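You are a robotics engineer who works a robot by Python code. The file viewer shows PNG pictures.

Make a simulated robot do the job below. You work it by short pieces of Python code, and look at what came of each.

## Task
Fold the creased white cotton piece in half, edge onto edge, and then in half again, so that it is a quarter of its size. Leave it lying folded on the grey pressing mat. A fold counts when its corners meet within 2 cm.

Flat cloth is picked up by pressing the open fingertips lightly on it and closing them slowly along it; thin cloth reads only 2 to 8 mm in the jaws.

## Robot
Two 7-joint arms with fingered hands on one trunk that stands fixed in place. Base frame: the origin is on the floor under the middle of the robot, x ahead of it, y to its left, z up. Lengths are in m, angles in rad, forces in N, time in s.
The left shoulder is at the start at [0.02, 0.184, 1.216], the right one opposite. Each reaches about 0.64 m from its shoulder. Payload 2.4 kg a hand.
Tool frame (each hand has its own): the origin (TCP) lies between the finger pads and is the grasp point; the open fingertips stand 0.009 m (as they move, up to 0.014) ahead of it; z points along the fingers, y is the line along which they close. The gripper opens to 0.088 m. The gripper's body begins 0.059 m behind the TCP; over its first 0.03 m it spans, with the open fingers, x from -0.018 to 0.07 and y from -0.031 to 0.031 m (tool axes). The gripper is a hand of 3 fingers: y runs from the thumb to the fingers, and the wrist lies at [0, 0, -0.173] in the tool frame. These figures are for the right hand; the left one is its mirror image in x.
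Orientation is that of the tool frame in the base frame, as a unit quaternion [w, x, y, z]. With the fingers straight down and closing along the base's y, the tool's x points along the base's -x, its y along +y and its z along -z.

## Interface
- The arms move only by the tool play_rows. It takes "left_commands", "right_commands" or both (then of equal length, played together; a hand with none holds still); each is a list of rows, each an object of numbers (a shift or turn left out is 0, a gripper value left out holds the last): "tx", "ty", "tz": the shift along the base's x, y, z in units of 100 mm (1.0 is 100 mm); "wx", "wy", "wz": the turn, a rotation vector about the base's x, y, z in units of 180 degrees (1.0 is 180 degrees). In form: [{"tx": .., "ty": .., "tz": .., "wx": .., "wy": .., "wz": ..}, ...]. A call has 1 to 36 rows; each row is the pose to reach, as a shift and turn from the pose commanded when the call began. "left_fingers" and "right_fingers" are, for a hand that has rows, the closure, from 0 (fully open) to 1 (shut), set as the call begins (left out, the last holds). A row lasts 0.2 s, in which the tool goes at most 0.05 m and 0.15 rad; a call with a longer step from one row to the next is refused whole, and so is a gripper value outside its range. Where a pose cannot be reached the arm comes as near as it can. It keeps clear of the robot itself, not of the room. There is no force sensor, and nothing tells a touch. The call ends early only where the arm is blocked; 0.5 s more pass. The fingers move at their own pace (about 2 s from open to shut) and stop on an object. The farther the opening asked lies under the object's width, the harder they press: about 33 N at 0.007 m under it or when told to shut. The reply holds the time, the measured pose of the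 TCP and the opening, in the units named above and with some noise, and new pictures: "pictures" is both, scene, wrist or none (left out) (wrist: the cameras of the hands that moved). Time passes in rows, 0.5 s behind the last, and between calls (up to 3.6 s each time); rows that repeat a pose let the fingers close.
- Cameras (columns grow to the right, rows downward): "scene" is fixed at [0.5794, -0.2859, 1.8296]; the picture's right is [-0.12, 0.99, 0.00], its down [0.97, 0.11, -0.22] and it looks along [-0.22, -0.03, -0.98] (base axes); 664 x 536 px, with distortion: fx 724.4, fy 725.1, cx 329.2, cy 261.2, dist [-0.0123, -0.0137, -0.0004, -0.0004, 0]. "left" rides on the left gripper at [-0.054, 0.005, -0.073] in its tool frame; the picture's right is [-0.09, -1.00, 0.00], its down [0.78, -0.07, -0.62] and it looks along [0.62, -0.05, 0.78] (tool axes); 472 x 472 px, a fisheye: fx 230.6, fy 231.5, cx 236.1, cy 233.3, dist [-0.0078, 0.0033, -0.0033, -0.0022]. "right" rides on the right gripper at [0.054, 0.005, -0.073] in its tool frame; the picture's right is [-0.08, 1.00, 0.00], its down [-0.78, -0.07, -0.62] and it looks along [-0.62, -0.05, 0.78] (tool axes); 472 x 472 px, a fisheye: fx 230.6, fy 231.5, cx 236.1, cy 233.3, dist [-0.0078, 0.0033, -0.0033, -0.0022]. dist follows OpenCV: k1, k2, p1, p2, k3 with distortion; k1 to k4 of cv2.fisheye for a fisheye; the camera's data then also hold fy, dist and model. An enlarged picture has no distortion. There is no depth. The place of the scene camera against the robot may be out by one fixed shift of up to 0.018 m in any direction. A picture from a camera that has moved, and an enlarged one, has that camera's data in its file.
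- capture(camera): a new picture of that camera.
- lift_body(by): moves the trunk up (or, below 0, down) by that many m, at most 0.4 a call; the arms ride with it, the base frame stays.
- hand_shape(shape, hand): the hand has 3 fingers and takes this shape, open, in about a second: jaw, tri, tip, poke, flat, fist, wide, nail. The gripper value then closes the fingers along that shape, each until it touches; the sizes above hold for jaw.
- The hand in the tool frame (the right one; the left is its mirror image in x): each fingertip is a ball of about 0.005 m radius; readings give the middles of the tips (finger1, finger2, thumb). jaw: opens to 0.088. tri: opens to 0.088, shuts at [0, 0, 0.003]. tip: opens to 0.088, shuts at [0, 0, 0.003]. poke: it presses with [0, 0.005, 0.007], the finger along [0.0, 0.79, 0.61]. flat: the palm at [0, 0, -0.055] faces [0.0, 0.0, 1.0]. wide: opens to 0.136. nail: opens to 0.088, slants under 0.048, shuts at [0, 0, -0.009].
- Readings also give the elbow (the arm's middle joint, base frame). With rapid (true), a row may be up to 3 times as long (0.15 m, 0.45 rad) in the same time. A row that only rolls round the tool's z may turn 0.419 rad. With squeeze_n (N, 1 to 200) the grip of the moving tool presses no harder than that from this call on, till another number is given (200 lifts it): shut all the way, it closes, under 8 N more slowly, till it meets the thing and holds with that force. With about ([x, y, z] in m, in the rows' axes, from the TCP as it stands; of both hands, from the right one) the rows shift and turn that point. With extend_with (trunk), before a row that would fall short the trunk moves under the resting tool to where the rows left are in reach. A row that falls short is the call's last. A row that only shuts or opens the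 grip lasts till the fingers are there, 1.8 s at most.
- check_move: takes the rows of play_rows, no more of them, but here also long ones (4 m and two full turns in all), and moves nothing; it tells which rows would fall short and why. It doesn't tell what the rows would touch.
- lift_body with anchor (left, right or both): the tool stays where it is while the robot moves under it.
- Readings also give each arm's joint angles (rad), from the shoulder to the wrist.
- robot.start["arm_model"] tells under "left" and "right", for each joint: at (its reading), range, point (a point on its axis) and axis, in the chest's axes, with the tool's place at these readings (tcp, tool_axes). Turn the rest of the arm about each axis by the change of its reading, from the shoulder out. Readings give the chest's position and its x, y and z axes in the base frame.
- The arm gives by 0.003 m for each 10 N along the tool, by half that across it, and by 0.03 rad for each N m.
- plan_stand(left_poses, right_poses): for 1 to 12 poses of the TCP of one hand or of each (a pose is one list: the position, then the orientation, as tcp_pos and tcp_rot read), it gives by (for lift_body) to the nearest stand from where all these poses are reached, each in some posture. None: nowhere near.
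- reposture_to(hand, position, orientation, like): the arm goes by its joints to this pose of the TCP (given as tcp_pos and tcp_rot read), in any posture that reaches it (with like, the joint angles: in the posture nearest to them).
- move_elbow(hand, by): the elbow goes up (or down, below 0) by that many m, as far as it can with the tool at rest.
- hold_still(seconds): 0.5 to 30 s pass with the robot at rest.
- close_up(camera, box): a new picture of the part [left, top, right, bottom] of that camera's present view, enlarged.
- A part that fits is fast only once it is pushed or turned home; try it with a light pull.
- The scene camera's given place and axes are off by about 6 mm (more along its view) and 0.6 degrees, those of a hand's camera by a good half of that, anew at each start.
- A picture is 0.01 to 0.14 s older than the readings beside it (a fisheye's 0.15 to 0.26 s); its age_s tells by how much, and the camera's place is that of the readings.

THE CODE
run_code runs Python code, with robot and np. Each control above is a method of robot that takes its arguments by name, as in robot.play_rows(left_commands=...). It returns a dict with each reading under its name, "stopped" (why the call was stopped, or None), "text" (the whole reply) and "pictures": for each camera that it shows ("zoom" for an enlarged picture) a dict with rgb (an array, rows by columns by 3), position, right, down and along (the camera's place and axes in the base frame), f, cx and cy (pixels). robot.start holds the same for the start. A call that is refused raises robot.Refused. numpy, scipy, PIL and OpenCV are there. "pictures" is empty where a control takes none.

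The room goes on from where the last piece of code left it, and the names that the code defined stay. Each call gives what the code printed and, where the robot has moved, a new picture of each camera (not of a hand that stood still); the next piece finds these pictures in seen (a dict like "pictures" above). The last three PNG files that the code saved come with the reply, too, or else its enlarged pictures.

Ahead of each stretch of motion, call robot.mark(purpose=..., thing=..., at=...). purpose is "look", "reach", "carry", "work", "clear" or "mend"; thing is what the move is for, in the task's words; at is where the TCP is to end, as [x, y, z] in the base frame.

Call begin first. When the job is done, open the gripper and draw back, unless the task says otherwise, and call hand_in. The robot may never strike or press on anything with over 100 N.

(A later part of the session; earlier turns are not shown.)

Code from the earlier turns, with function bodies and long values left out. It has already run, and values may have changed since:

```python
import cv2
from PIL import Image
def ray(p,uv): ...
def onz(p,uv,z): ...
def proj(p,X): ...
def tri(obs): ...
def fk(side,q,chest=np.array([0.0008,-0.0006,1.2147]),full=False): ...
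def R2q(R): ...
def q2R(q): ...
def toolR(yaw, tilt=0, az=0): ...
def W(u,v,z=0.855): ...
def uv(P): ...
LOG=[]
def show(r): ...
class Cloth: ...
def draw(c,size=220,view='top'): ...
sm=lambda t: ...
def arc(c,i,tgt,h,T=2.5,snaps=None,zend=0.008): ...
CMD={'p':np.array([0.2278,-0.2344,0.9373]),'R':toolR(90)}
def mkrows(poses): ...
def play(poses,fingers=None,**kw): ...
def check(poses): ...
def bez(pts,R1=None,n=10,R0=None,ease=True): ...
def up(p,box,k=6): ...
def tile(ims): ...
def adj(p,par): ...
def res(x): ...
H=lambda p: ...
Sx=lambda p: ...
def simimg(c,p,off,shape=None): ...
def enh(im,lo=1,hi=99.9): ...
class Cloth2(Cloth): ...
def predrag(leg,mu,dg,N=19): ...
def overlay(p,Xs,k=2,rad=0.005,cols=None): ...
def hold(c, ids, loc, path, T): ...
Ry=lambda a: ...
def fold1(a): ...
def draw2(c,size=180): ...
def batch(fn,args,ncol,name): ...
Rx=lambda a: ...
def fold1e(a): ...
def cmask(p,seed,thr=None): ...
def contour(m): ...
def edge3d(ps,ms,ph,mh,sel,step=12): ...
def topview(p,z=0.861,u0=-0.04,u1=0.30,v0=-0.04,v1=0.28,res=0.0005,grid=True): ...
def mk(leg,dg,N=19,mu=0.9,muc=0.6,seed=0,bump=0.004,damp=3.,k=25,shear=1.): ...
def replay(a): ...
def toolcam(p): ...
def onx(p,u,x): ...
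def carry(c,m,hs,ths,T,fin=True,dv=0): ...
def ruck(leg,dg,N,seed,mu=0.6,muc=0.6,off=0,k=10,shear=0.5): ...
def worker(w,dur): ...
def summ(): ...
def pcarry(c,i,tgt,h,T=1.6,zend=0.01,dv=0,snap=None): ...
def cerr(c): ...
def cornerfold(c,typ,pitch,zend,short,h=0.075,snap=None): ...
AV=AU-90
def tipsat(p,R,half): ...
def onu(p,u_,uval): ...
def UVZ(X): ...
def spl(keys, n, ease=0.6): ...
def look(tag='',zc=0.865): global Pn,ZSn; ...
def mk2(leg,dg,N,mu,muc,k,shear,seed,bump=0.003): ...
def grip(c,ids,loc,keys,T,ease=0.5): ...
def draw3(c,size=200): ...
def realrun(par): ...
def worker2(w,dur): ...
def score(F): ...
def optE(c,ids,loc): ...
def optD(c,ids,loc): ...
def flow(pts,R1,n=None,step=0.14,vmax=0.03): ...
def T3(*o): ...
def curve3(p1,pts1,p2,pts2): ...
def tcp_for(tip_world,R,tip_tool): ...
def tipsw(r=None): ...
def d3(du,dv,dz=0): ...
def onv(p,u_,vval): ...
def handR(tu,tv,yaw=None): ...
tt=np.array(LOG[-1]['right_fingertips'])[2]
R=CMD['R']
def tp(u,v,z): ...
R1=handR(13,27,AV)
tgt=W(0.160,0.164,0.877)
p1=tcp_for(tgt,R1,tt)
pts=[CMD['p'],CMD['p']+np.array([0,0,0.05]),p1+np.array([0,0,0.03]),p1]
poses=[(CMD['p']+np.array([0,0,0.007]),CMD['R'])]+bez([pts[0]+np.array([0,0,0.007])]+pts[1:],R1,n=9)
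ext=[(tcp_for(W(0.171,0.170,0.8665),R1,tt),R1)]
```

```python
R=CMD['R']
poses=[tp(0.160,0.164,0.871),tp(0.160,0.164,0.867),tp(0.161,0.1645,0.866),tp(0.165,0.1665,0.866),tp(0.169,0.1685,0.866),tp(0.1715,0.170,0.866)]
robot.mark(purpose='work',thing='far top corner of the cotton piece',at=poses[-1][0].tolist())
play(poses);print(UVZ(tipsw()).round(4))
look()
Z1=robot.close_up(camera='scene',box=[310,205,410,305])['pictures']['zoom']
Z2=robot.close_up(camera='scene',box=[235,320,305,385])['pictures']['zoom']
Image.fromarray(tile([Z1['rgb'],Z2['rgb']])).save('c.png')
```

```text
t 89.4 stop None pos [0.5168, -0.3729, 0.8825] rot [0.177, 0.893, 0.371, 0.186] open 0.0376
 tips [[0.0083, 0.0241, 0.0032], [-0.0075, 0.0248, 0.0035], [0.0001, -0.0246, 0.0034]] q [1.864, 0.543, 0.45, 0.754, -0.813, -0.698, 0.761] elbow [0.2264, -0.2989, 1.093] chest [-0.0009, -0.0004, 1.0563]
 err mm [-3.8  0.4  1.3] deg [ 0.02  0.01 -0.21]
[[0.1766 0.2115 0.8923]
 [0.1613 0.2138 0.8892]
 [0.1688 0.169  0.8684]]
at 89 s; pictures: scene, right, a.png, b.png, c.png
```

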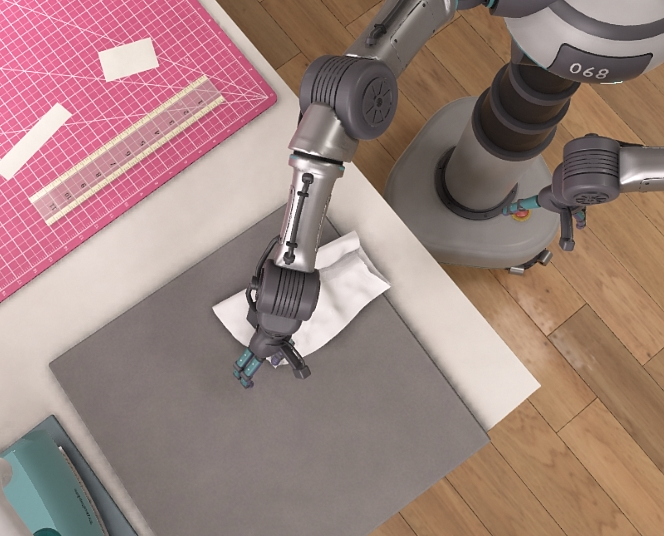

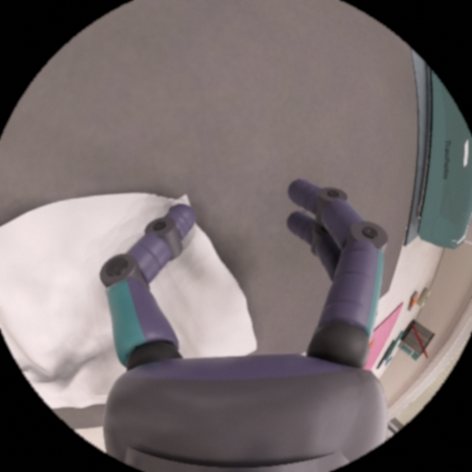

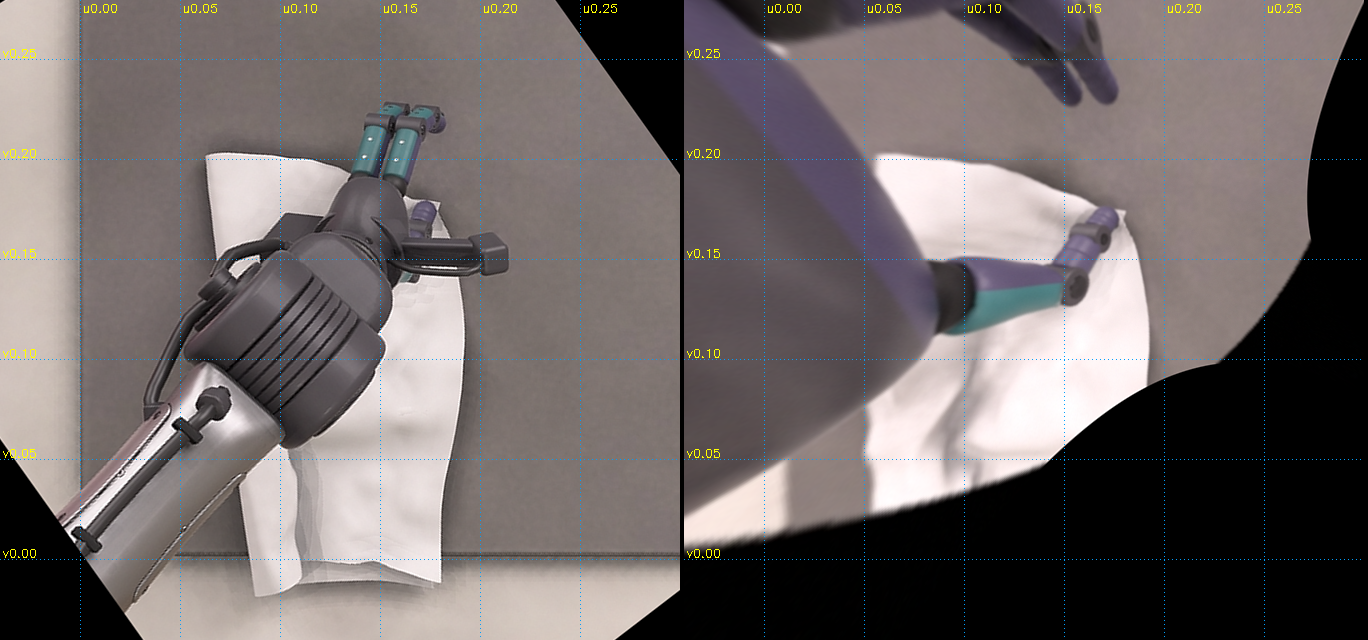

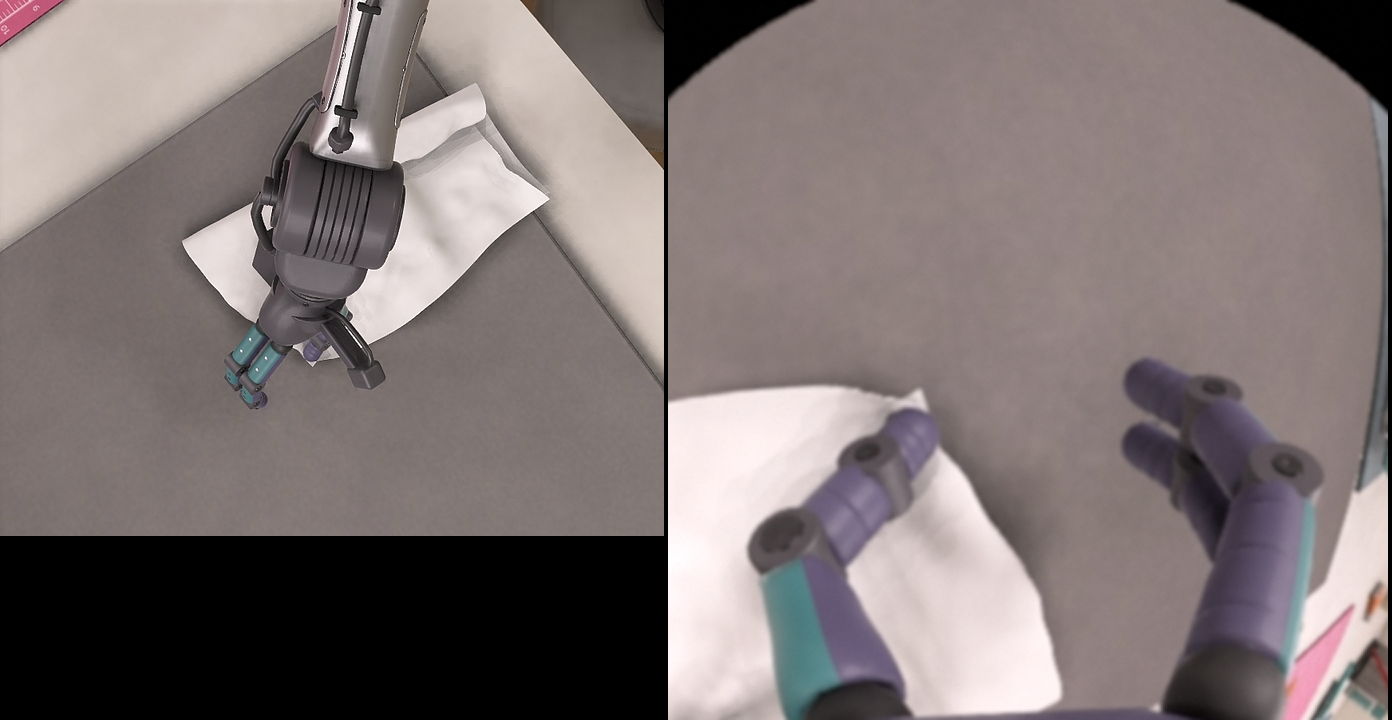

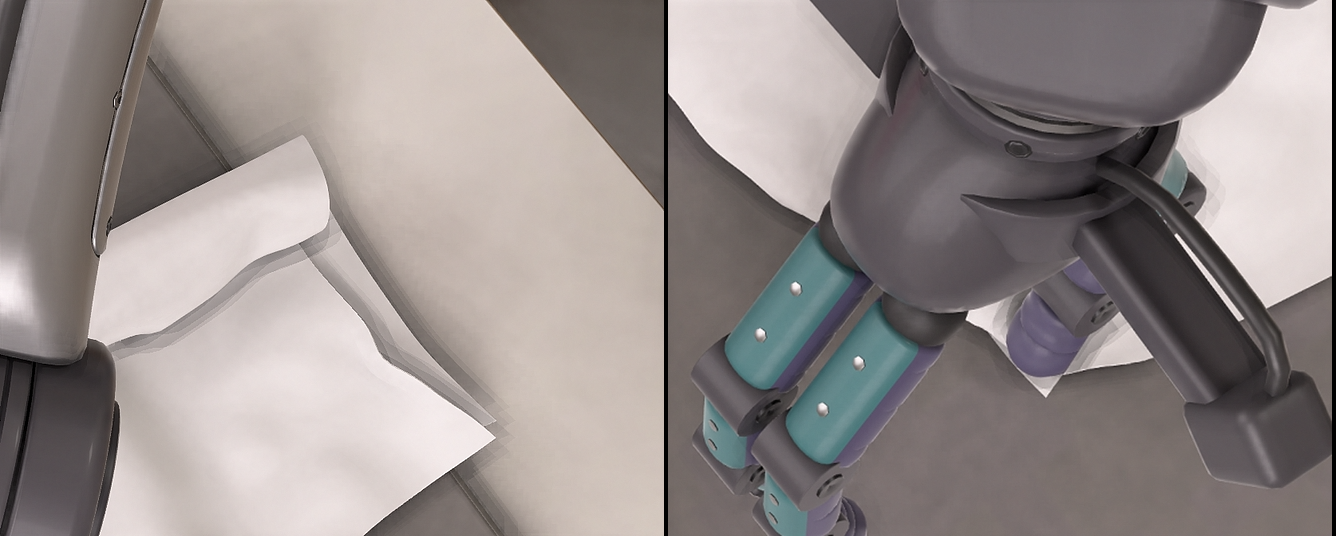

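```python
SN0=ZSn;ZN0=Z1
R1=toolR(AV,18,AV)
mid=W(0.150,0.0,0.8628+0.022)
p1=mid-R1@np.array([0,-0.0008,0.003])
st=CMD['p']+np.array([0,0,0.008])
poses=[(CMD['p']+np.array([0,0,0.003]),CMD['R']),(st,CMD['R'])]+bez([st,st+np.array([0,0,0.055]),p1+np.array([0,0,0.055]),p1],R1,n=10)
print(UVZ(np.array([p+R@tt for p,R in poses])).round(4))
check(poses)
robot.mark(purpose='reach',thing='near end of the folded cotton piece',at=poses[-1][0].tolist())
play(poses[:3])
play(poses[3:],fingers=0.67);print(UVZ(tipsw()).round(4))
look()
```

```text
[[ 0.1715  0.17    0.869 ]
 [ 0.1715  0.17    0.874 ]
 [ 0.1712  0.1676  0.8841]
 [ 0.17    0.1577  0.8957]
 [ 0.1678  0.1376  0.9062]
 [ 0.1646  0.108   0.9136]
 [ 0.1607  0.0727  0.9163]
 [ 0.1569  0.0374  0.914 ]
 [ 0.1537  0.0078  0.9071]
 [ 0.1515 -0.0122  0.897 ]
 [ 0.1505 -0.0221  0.8859]
 [ 0.1502 -0.0244  0.8762]]
every row is in reach
right fingertips at the last pose, as now bent (base frame): [[0.397, -0.257, 0.892], [0.385, -0.268, 0.891], [0.36, -0.228, 0.877]]
t 90.5 stop None pos [0.518, -0.3729, 0.8986] rot [0.175, 0.894, 0.373, 0.178] open 0.0401
 tips [[0.0083, 0.0241, 0.0032], [-0.0075, 0.0248, 0.0035], [0.0001, -0.0271, 0.0034]] q [1.897, 0.534, 0.449, 0.738, -0.803, -0.759, 0.745] elbow [0.2268, -0.294, 1.1002] chest [0.0001, -0.0002, 1.0558]
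 err mm [-0.9 -1.2 -0.5] deg [-0.04  0.01  0.15]
t 92.6 stop None pos [0.3756, -0.2465, 0.8872] rot [0.145, 0.921, 0.356, 0.055] open 0.0285
 tips [[0.0088, 0.0205, 0.0039], [-0.0079, 0.0197, 0.0038], [-0.0006, -0.0198, 0.003]] q [2.423, 0.286, 0.15, 1.848, -1.061, -0.604, 1.627] elbow [0.1916, -0.2464, 1.214] chest [-0.0005, -0.0003, 1.0564]
 err mm [-0.6 -2.  -0.7] deg [0.04 0.18 0.04]
[[ 0.157   0.0216  0.8898]
 [ 0.1403  0.0208  0.8896]
 [ 0.1476 -0.017   0.8783]]
at 93 s; pictures: scene, right, a.png, b.png
```

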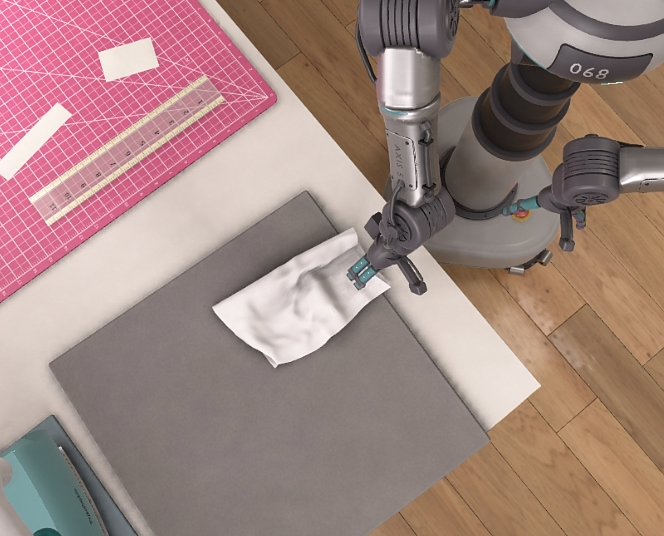

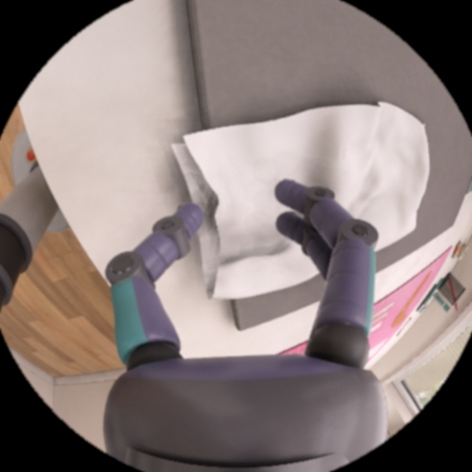

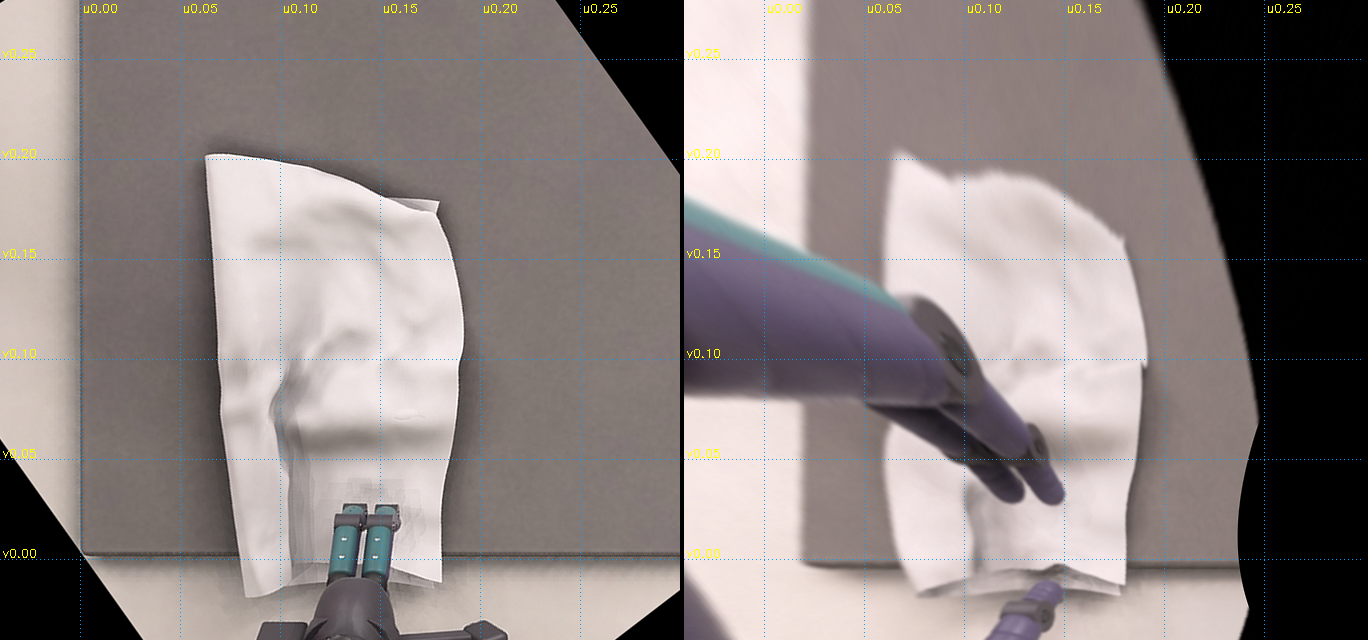

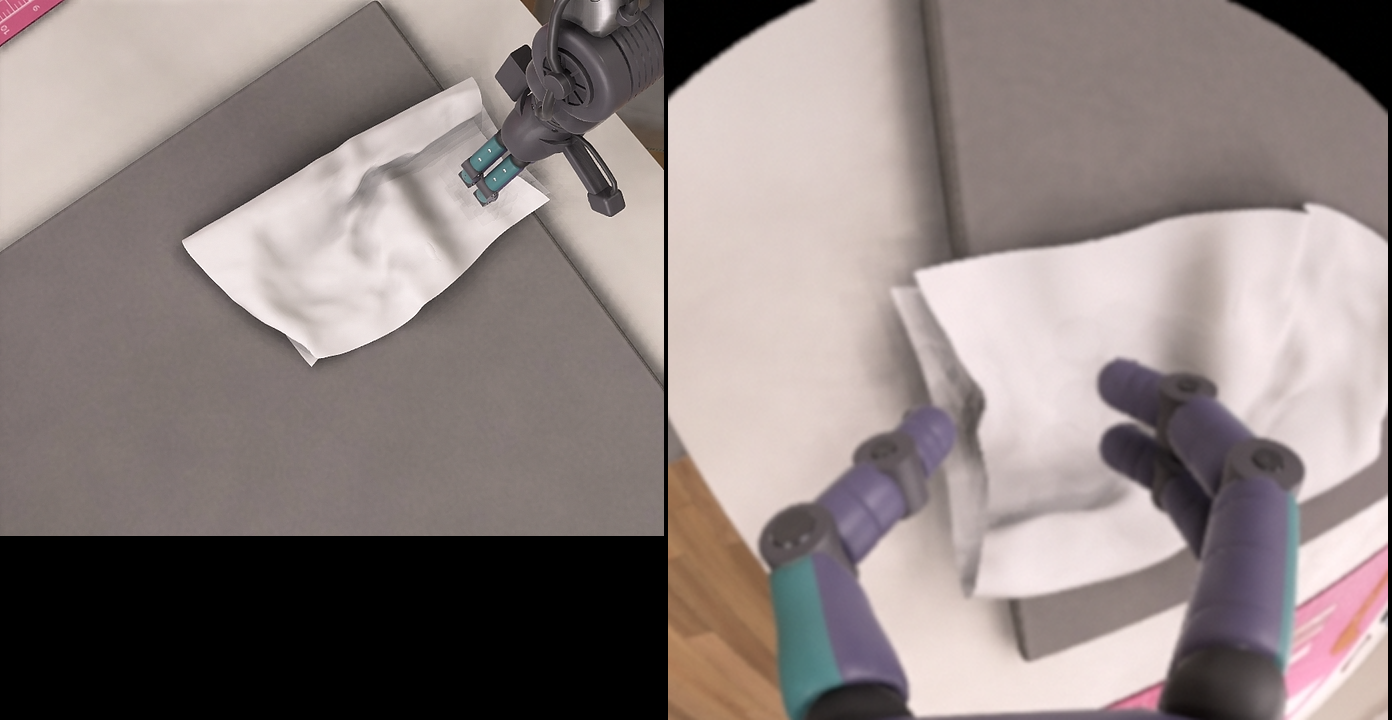

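```python
Z1=robot.close_up(camera='scene',box=[320,210,400,290])['pictures']['zoom']
Z2=robot.close_up(camera='right',box=[130,125,310,305])['pictures']['zoom']
Pn=robot.capture(camera='right')['pictures']['right']
Image.fromarray(up(Z1,(0,0,664,536),1.6) if False else cv2.resize(Z1['rgb'],None,fx=1.5,fy=1.5,interpolation=cv2.INTER_CUBIC)).save('a.png')
Image.fromarray(cv2.resize(Z2['rgb'],None,fx=2,fy=2,interpolation=cv2.INTER_CUBIC)).save('b.png')
```

```text
at 93 s; pictures: a.png, b.png
```

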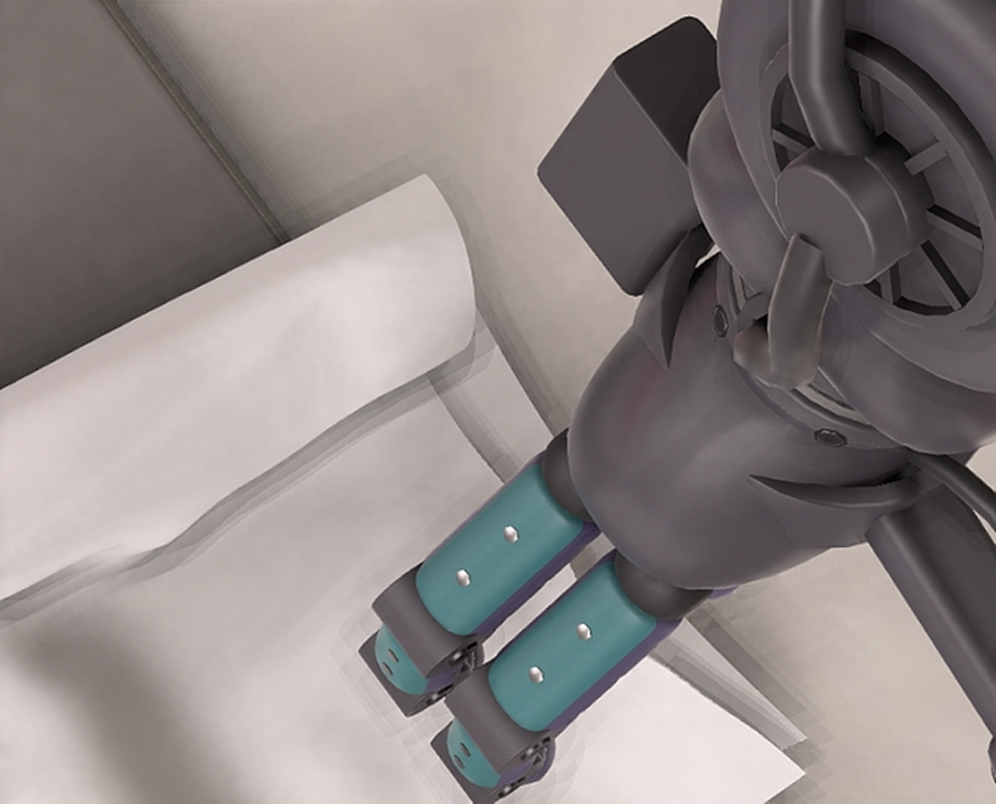

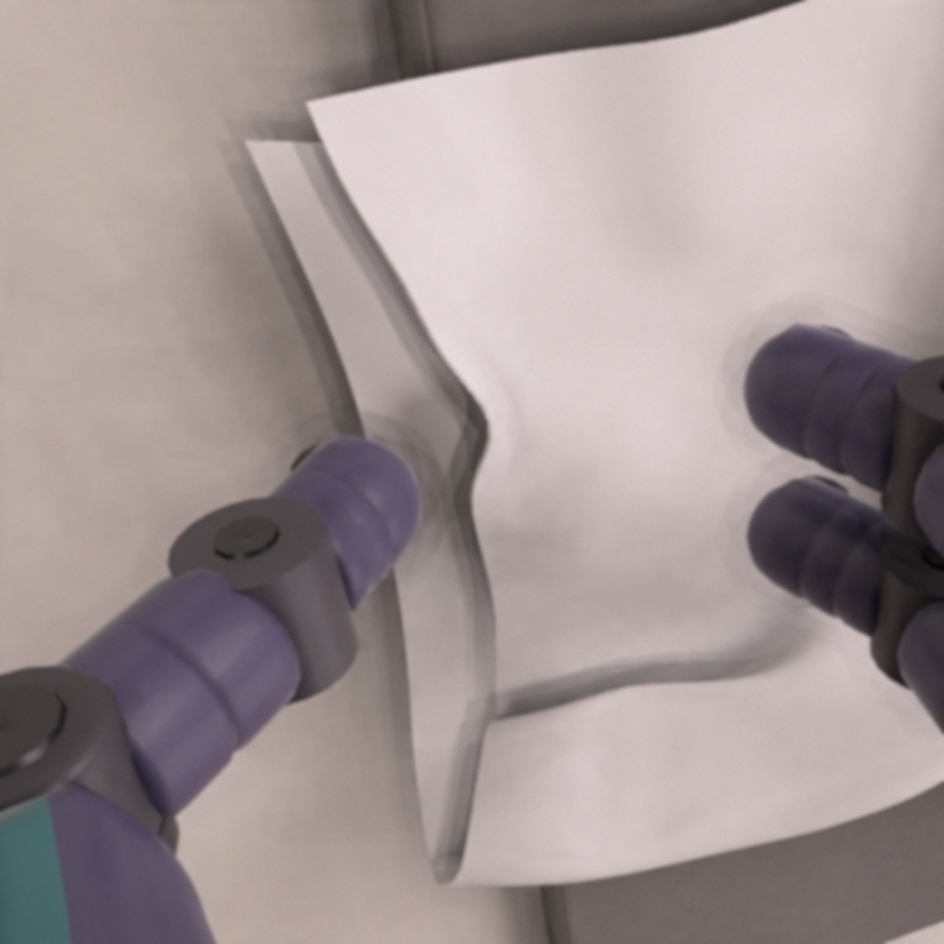

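```python
S1=Sx(Z1);H2=H(Z2);S0=Sx(ZN0)
f1=lambda x,y:((x+.5)/1.5-.5,(y+.5)/1.5-.5)
f2=lambda x,y:((x+.5)/2-.5,(y+.5)/2-.5)
print('A',T3((S1,f1(806,773)),(H2,f2(307,102))))
print('B',T3((S1,f1(805,738)),(H2,f2(246,141))))
print('crease',T3((S1,f1(427,175)),(H2,f2(447,883))))
print('bottom hem')
hb=[f2(*a) for a in [(246,141),(290,240),(335,345),(362,430),(393,570),(405,660),(413,760),(428,860)]]
sb=[(495,422),(470,396),(440,365),(410,328),(380,285),(355,250),(331,212)]
curve3(H2,hb,S0,sb)
print('top hem')
ht=[f2(*a) for a in [(307,102),(340,175),(400,280),(450,365),(488,425),(474,500),(492,600),(496,700)]]
st_=[(496,438),(460,408),(420,380),(384,357),(360,320),(330,285),(300,245)]
curve3(H2,ht,S0,st_)
print('tube rim')
htb=[f2(*a) for a in [(447,883),(462,868),(472,810),(488,730),(498,716)]]
stb=[f1(*a) for a in [(427,175),(450,205),(468,255),(475,310),(468,345),(450,360)]]
curve3(H2,htb,S1,stb)
# mat edge in hand cam
for px in [(432,60),(403,60),(567,920),(548,920)]:
    print(px,UVZ(onz(H2,f2(*px),0.860)).round(4),UVZ(onz(H2,f2(*px),0.850)).round(4))
```

```text
A ([0.1802, -0.0122, 0.8638], [0.5, 0.5])
B ([0.1748, -0.0176, 0.8503], [0.7, 0.7])
crease ([0.0843, -0.0177, 0.8712], [0.1, 0.1])
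bottom hem
   (122.75, 70.25) ([0.1722, -0.0179, 0.8422], [0.0, 0.0])
   (144.75, 119.75) ([0.1625, -0.0162, 0.8447], [0.0, 0.0])
   (167.25, 172.25) ([0.1515, -0.0143, 0.8483], [0.0, 0.0])
   (180.75, 214.75) ([0.1413, -0.0137, 0.8497], [0.0, 0.0])
   (196.25, 284.75) ([0.1215, -0.0141, 0.8508], [0.0, 0.0])
   (202.25, 329.75) ([0.1059, -0.0152, 0.8501], [0.1, 0.1])
   (206.25, 379.75) ([0.1085, -0.0148, 0.8697], [3.2, 3.2])
   (213.75, 429.75) ([0.1112, -0.0139, 0.8861], [5.3, 5.3])
top hem
   (153.25, 50.75) ([0.1792, -0.0123, 0.8614], [0.0, 0.0])
   (169.75, 87.25) ([0.1727, -0.0108, 0.8607], [0.0, 0.0])
   (199.75, 139.75) ([0.1628, -0.0075, 0.8623], [0.0, 0.0])
   (224.75, 182.25) ([0.1525, -0.004, 0.8612], [0.0, 0.0])
   (243.75, 212.25) ([0.146, -0.0014, 0.8633], [0.0, 0.0])
   (236.75, 249.75) ([0.1323, -0.0032, 0.856], [0.0, 0.0])
   (245.75, 299.75) ([0.1151, -0.0027, 0.8539], [0.0, 0.0])
   (247.75, 349.75) ([0.1099, -0.0035, 0.8649], [2.8, 2.8])
tube rim
   (223.25, 441.25) ([0.0863, -0.0176, 0.8727], [0.0, 0.0])
   (230.75, 433.75) ([0.095, -0.0155, 0.8778], [0.0, 0.0])
   (235.75, 404.75) ([0.1019, -0.0126, 0.8753], [0.0, 0.0])
   (243.75, 364.75) ([0.1064, -0.008, 0.8677], [0.0, 0.0])
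   (248.75, 357.75) ([0.1063, -0.0062, 0.8656], [0.0, 0.0])
(432, 60) [[ 0.1805 -0.0009  0.86  ]] [[0.1784 0.0009 0.85  ]]
(403, 60) [[ 0.1809 -0.0034  0.86  ]] [[ 0.1788 -0.0019  0.85  ]]
(567, 920) [[ 5.02e-02 -3.00e-04  8.60e-01]] [[0.0349 0.0015 0.85  ]]
(548, 920) [[ 0.0519 -0.0034  0.86  ]] [[ 0.0368 -0.0019  0.85  ]]
at 93 s; pictures: none, as the robot has not moved
```

```python
def gp(u,vt,zt,zf,s,tu=0):
    # pose with thumb centre at (u,vt,zt), fingers at height zf, tip spacing s
    t=np.degrees(np.arcsin((zf-zt)/s))+np.degrees(0.0007/s);R=handR(tu,t,AV)
    return (tcp_for(W(u,vt,zt),R,[0,-s/2,0.003]),R)
UG=0.150
g1=gp(UG,-0.0175,0.8548,0.8672,0.040)
poses=bez([CMD['p'],g1[0]+np.array([0,0,0.004])],g1[1],n=3)+[g1]
print(UVZ(tipsat(*g1,0.02)).round(4))
check(poses)
robot.mark(purpose='reach',thing='near end of the folded cotton piece',at=poses[-1][0].tolist())
play(poses);print(UVZ(tipsw()).round(4))
def lookh(box=(130,125,350,345)):
    global Zh,Zs,Pn
    Zh=robot.close_up(camera='right',box=list(box))['pictures']['zoom']
    Zs=robot.close_up(camera='scene',box=[290,205,410,325])['pictures']['zoom']
    Image.fromarray(tile([Zs['rgb'],cv2.resize(Zh['rgb'],None,fx=1.5,fy=1.5,interpolation=cv2.INTER_CUBIC)])).save('a.png')
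lookh()
```

```text
[[ 0.158   0.0203  0.8679]
 [ 0.142   0.0203  0.8679]
 [ 0.15   -0.0175  0.8548]]
every row is in reach
right fingertips at the last pose, as now bent (base frame): [[0.394, -0.255, 0.867], [0.382, -0.265, 0.867], [0.363, -0.232, 0.855]]
t 93.8 stop None pos [0.3737, -0.2462, 0.8659] rot [0.154, 0.92, 0.355, 0.058] open 0.0285
 tips [[0.0088, 0.0205, 0.0039], [-0.0079, 0.0197, 0.0038], [0.0001, -0.0187, 0.0017]] q [2.358, 0.223, 0.11, 1.85, -1.105, -0.511, 1.71] elbow [0.201, -0.2311, 1.2033] chest [-0.0008, -0.0002, 1.0565]
 err mm [-2.9 -1.3  1.7] deg [-0.02  0.19 -0.03]
[[ 0.1558  0.0201  0.8688]
 [ 0.1391  0.0193  0.8687]
 [ 0.1471 -0.0177  0.8582]]
at 94 s; pictures: scene, right, a.png
```

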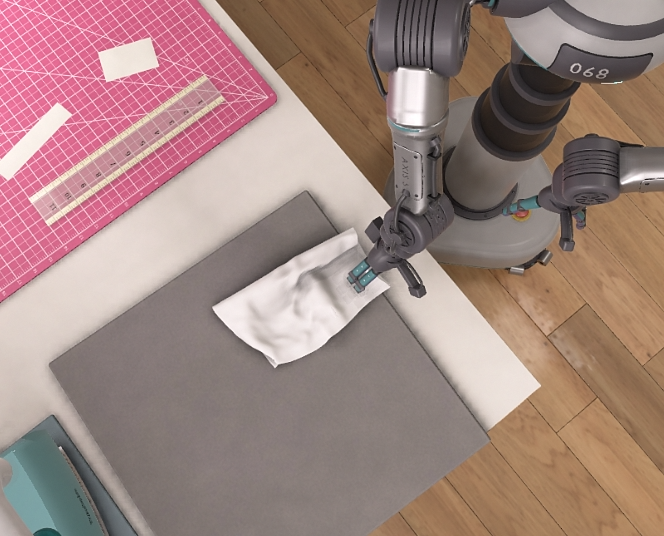

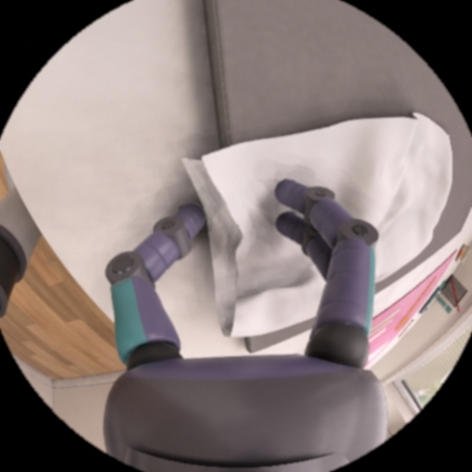

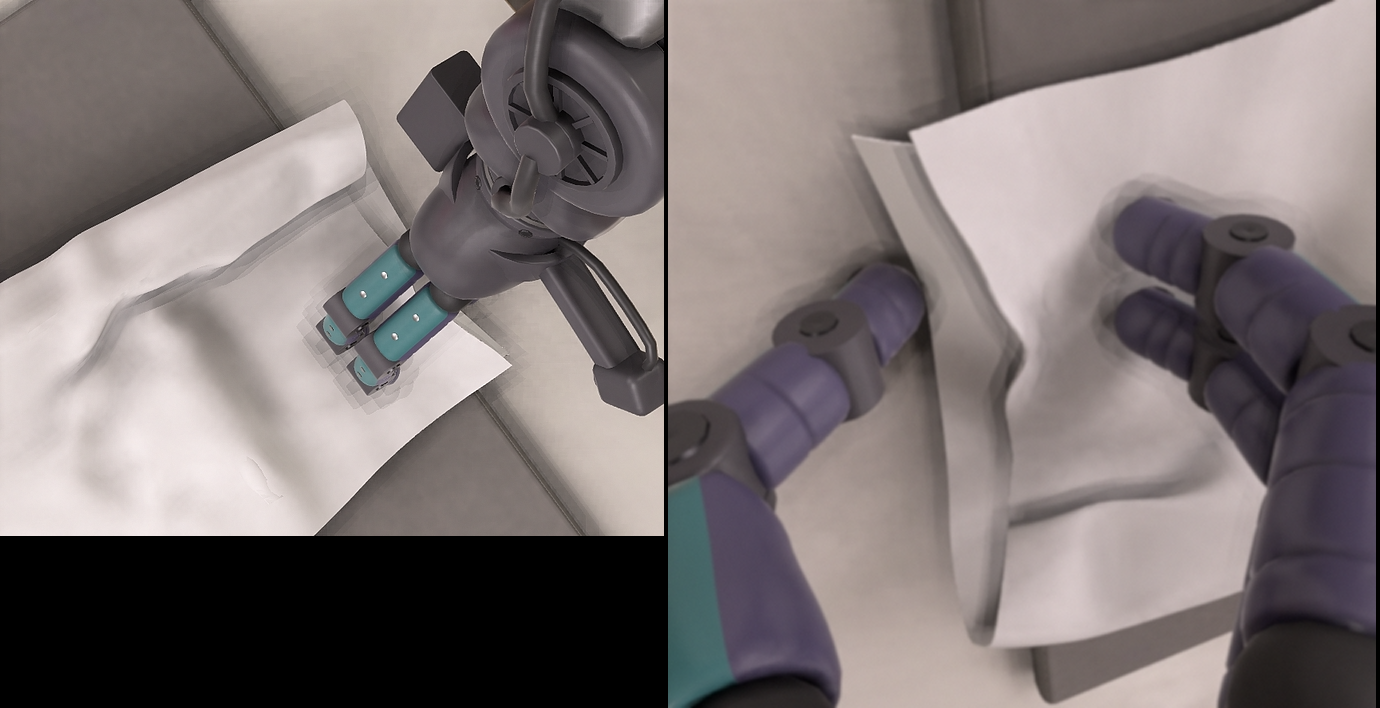

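```python
Z3=robot.close_up(camera='right',box=[165,180,255,270])['pictures']['zoom']
Image.fromarray(overlay(H(Z3),tipsw(),k=2)).save('a.png')
H3=H(Z3)
# same bottom-hem points seen from the earlier hand pose -> stereo between hand views
f3=lambda x,y:((x-668+.5)/1.5-.5,(y+.5)/1.5-.5)
Hh=H(Zh)
print('B',T3((H2,f2(246,141)),(Hh,f3(853,136))))
print('A',T3((H2,f2(307,102)),(Hh,f3(910,131))))
print('notch',T3((H2,f2(488,425)),(Hh,f3(1025,355))))
for z in (0.853,0.856,0.859):
    print(z,UVZ(onz(Hh,f3(925,290),z)).round(4),UVZ(onz(Hh,f3(930,330),z)).round(4))
```

```text
B ([0.1786, -0.0176, 0.8669], [0.5, 0.5])
A ([0.1847, -0.0138, 0.8861], [0.0, 0.0])
notch ([0.1594, -0.0058, 0.8868], [0.3, 0.3])
0.853 [[ 0.1488 -0.0113  0.853 ]] [[ 0.141  -0.0118  0.853 ]]
0.856 [[ 0.1507 -0.0116  0.856 ]] [[ 0.1432 -0.0121  0.856 ]]
0.859 [[ 0.1526 -0.012   0.859 ]] [[ 0.1454 -0.0125  0.859 ]]
at 94 s; pictures: a.png
```

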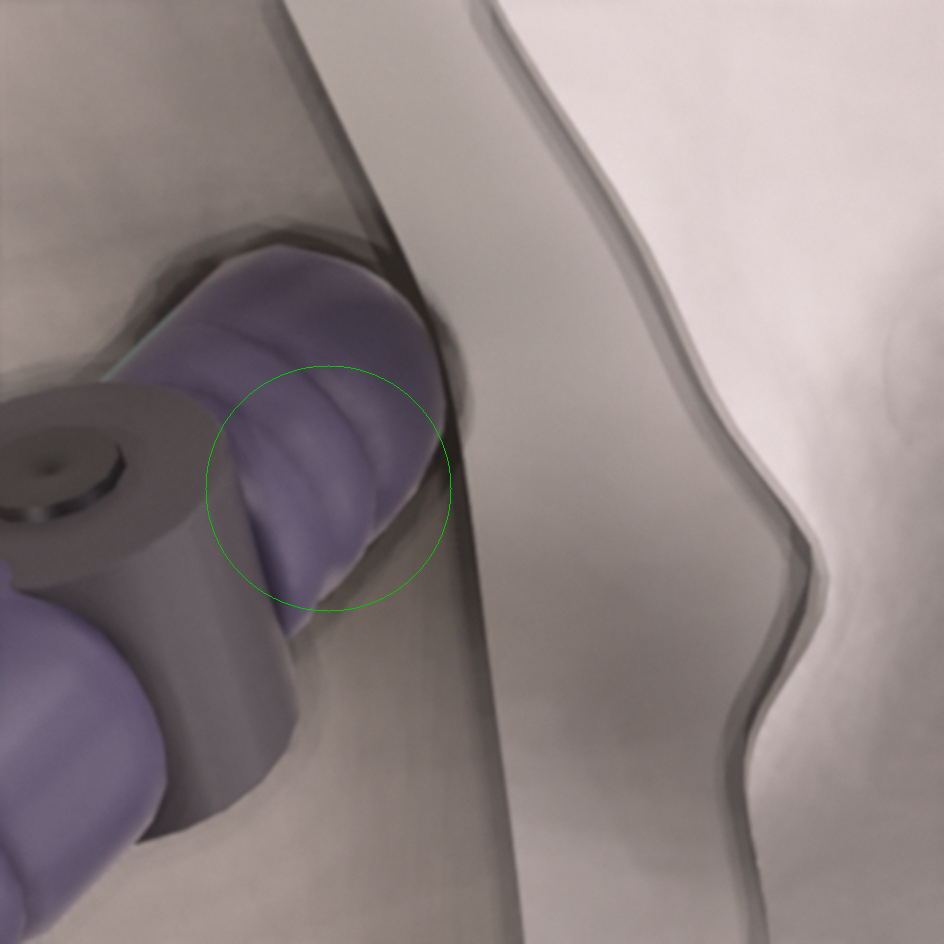

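```python
def gpf(u,vf,zf,zt,s,tu=0):
    vt=vf-np.sqrt(s*s-(zf-zt)**2);return gp(u,vt,zt,zf,s,tu)
k=[gpf(UG,0.0208,0.8670,0.8555,0.035),gpf(UG,0.0212,0.8668,0.8565,0.029),gpf(UG,0.0215,0.8668,0.8580,0.028)]
for (p,R),s in zip(k,(.035,.029,.028)):print(UVZ(tipsat(p,R,s/2))[1:].round(4).tolist())
robot.mark(purpose='reach',thing='near end of the folded cotton piece',at=k[-1][0].tolist())
play(k,fingers=0.805);print(UVZ(tipsw()).round(4))
lookh((150,140,330,320))
```

```text
[[0.142, 0.0206, 0.8677], [0.15, -0.0123, 0.8555]]
[[0.142, 0.0209, 0.8675], [0.15, -0.0059, 0.8565]]
[[0.142, 0.0213, 0.8675], [0.15, -0.0051, 0.858]]
t 94.9 stop None pos [0.3797, -0.2485, 0.8673] rot [0.16, 0.919, 0.354, 0.063] open 0.0127
 tips [[0.0078, 0.0042, -0.0001], [-0.0084, 0.0062, -0.0002], [0.0004, -0.0049, -0.0013]] q [2.356, 0.223, 0.098, 1.836, -1.108, -0.506, 1.705] elbow [0.2039, -0.2373, 1.2051] chest [-0.001, 0.0002, 1.0565]
 err mm [-1.4  1.4  1.7] deg [ 0.05 -0.15 -0.05]
[[1.577e-01 9.100e-03 8.688e-01]
 [1.415e-01 1.090e-02 8.696e-01]
 [1.503e-01 1.000e-04 8.669e-01]]
at 95 s; pictures: scene, right, a.png
```

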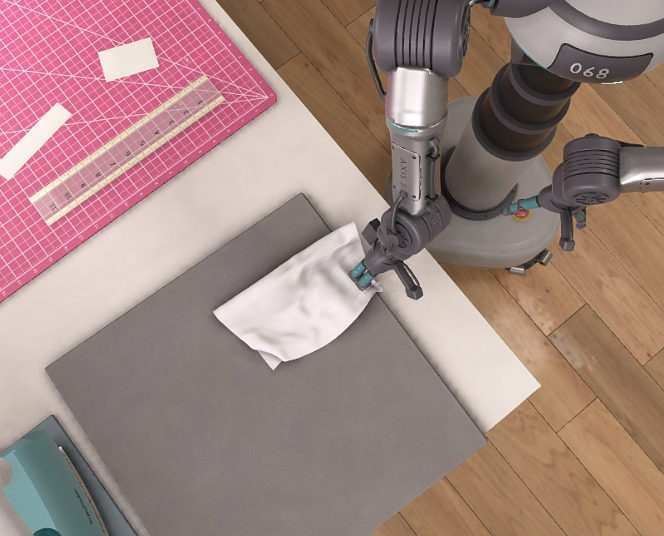

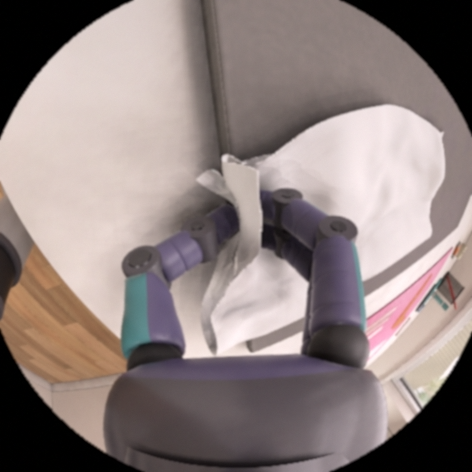

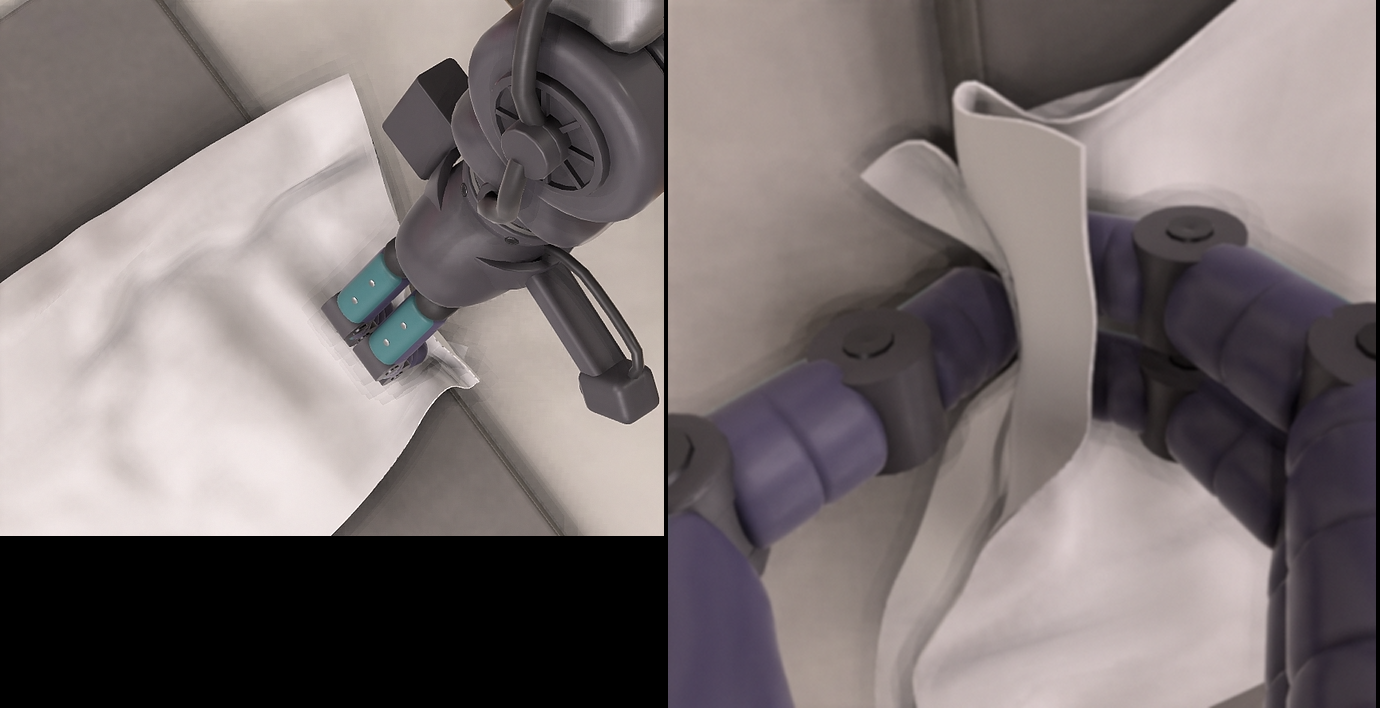

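```python
print(LOG[-1]['text'][:1500])
Z3=robot.close_up(camera='right',box=[185,145,285,245])['pictures']['zoom']
Z4=robot.close_up(camera='right',box=[180,215,280,315])['pictures']['zoom']
Image.fromarray(tile([cv2.resize(Z3['rgb'],None,fx=1.5,fy=1.5,interpolation=cv2.INTER_CUBIC),cv2.resize(Z4['rgb'],None,fx=1.5,fy=1.5,interpolation=cv2.INTER_CUBIC)])).save('c.png')
look()
```

```text
time_s: 94.9
left_tcp_pos: [0.2743, -0.0245, 0.9009]
left_tcp_rot: [-0.001, -0.001, 1.0, 0.0]
left_opening: 0.0879
left_shape: jaw
left_fingertips: [[-0.0074, 0.0486, 0.0029], [0.0086, 0.0496, 0.0033], [-0.0003, -0.0496, 0.0028]]
left_joint angles: [1.963, 0.112, 1.236, 1.789, 1.911, 1.225, -0.021]
left_elbow: [0.2426, 0.1856, 1.1421]
right_tcp_pos: [0.3797, -0.2485, 0.8673]
right_tcp_rot: [0.16, 0.919, 0.354, 0.063]
right_opening: 0.0127
right_shape: jaw
right_fingertips: [[0.0078, 0.0042, -0.0001], [-0.0084, 0.0062, -0.0002], [0.0004, -0.0049, -0.0013]]
right_joint angles: [2.356, 0.223, 0.098, 1.836, -1.108, -0.506, 1.705]
right_elbow: [0.2039, -0.2373, 1.2051]
right joints allow a turn about the tool's z of: [2.967, -4.712]
trunk travel left (down, up): [-0.269, 0.561]
chest position: [-0.001, 0.0002, 1.0565]
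chest axes: [[1.0, 0.0, 0.0002], [0.0, 1.0, -0.0005], [-0.0002, 0.0005, 1.0]]
at 95 s; pictures: c.png, a.png, b.png
```

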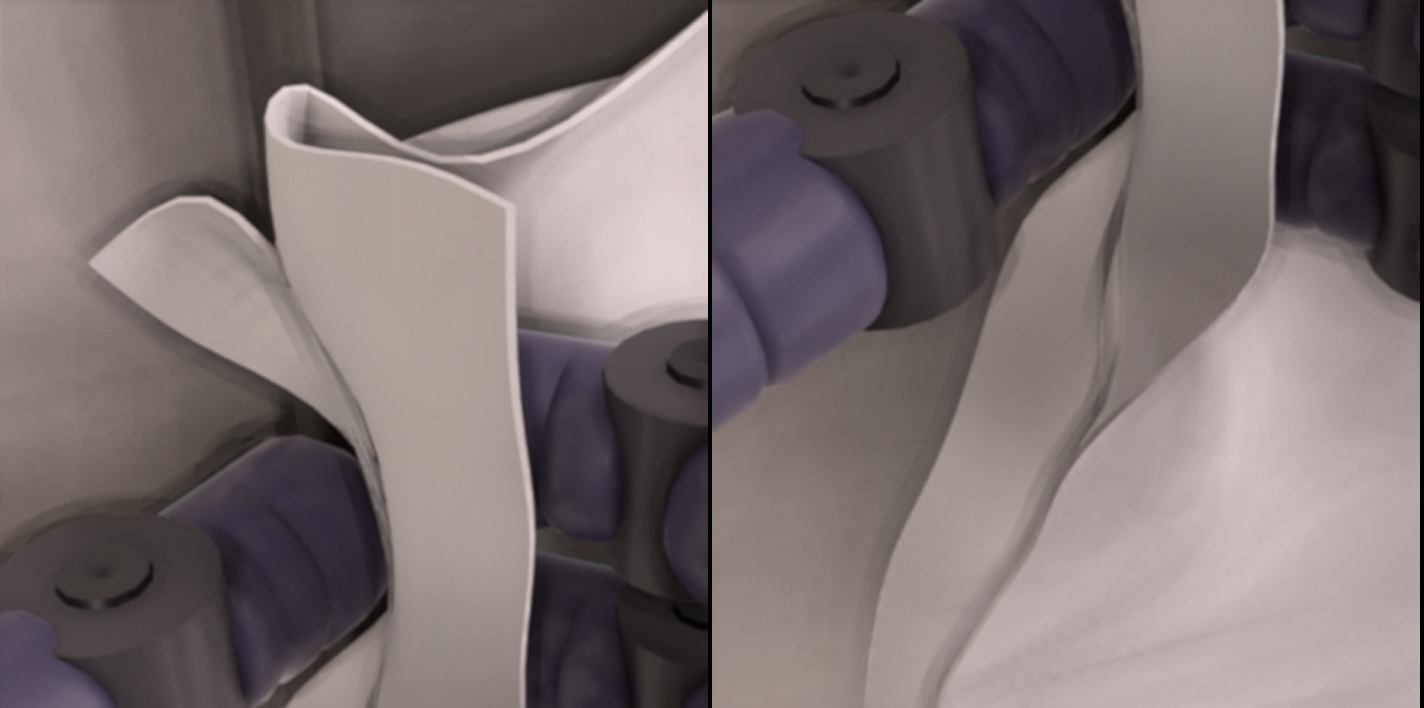

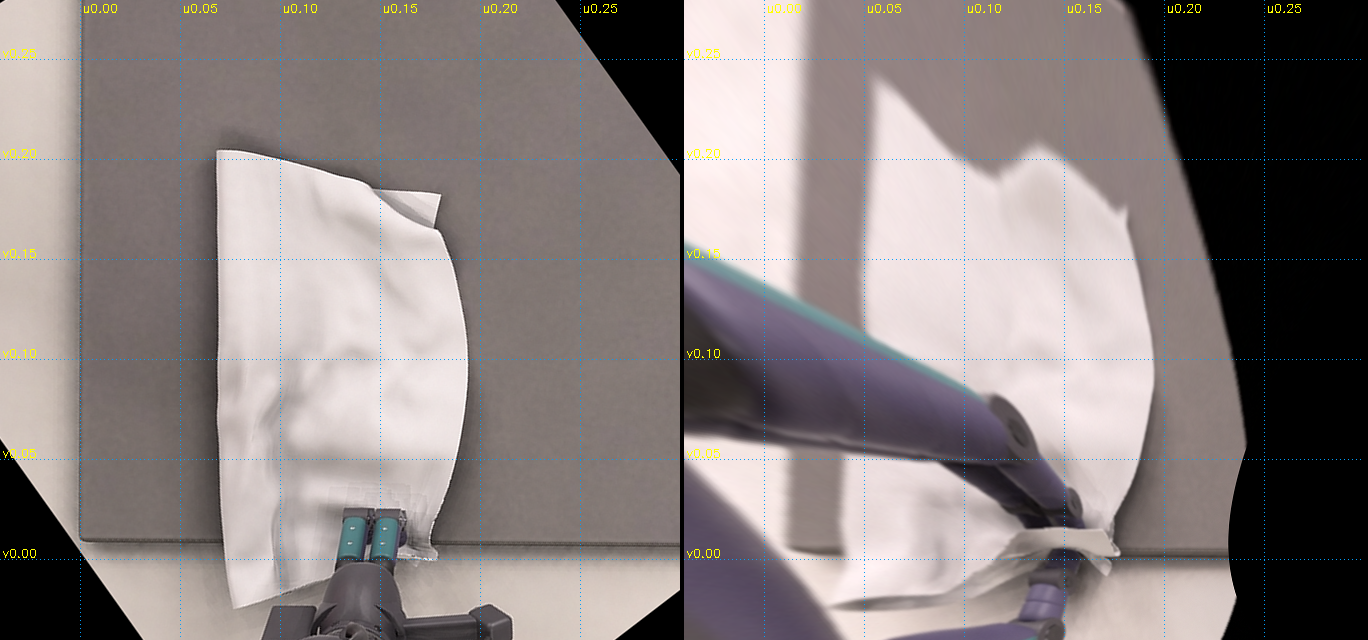

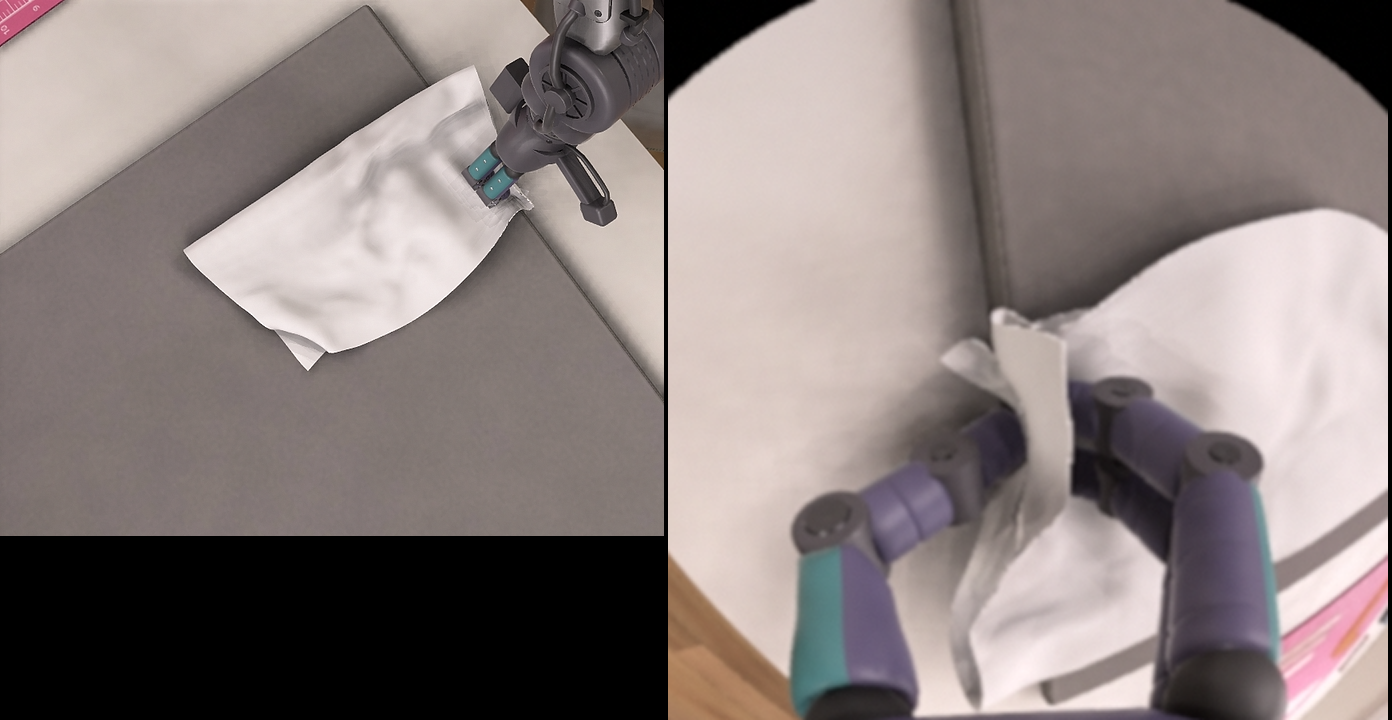

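```python
ks=[(0.0135,0.8672,0.8640,0.014),(0.018,0.8670,0.8630,0.023),(0.023,0.8668,0.8625,0.032),(0.0275,0.8668,0.8620,0.040),(0.028,0.8668,0.8620,0.040)]
k=[gpf(UG,*a) for a in ks]
for (p,R),a in zip(k,ks):print(UVZ(p).round(4).tolist(),UVZ(tipsat(p,R,a[3]/2))[1:].round(4).tolist(),np.degrees(np.arccos(-R[2,2])).round(1))
print(UVZ(CMD['p']))
robot.mark(purpose='mend',thing='top layer of the cotton piece',at=k[-1][0].tolist())
play(k,fingers=0.67);print(UVZ(tipsw()).round(4))
look();A_=np.array(Image.open('a.png'));Image.fromarray(A_).save('c.png');lookh((130,125,350,345))
```

```text
[[0.15, 0.0058, 0.8688]] [[0.142, 0.0133, 0.8679], [0.15, -0.0001, 0.864]] 16.1
[[0.15, 0.006, 0.8683]] [[0.142, 0.0179, 0.8677], [0.15, -0.0046, 0.863]] 11.8
[[0.15, 0.0066, 0.868]] [[0.142, 0.0229, 0.8675], [0.15, -0.0087, 0.8625]] 9.0
[[0.15, 0.0072, 0.8677]] [[0.142, 0.0274, 0.8675], [0.15, -0.0122, 0.862]] 7.9
[[0.15, 0.0077, 0.8677]] [[0.142, 0.0279, 0.8675], [0.15, -0.0117, 0.862]] 7.9
[[0.15       0.00708151 0.86555438]]
t 96.4 stop None pos [0.3785, -0.2508, 0.8676] rot [0.066, 0.931, 0.358, 0.023] open 0.02
 tips [[0.0074, 0.0141, 0.002], [-0.0087, 0.0129, 0.0012], [0.0, -0.0068, -0.0009]] q [2.297, 0.445, 0.255, 1.672, -0.916, -0.747, 1.37] elbow [0.2025, -0.2801, 1.1857] chest [-0.0005, -0.0005, 1.0565]
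 err mm [-3.  -0.5 -0.1] deg [-0.26  0.11 -0.16]
[[ 1.548e-01  2.030e-02  8.676e-01]
 [ 1.387e-01  1.900e-02  8.682e-01]
 [ 1.475e-01 -8.000e-04  8.675e-01]]
at 97 s; pictures: scene, right, b.png, c.png, a.png
```

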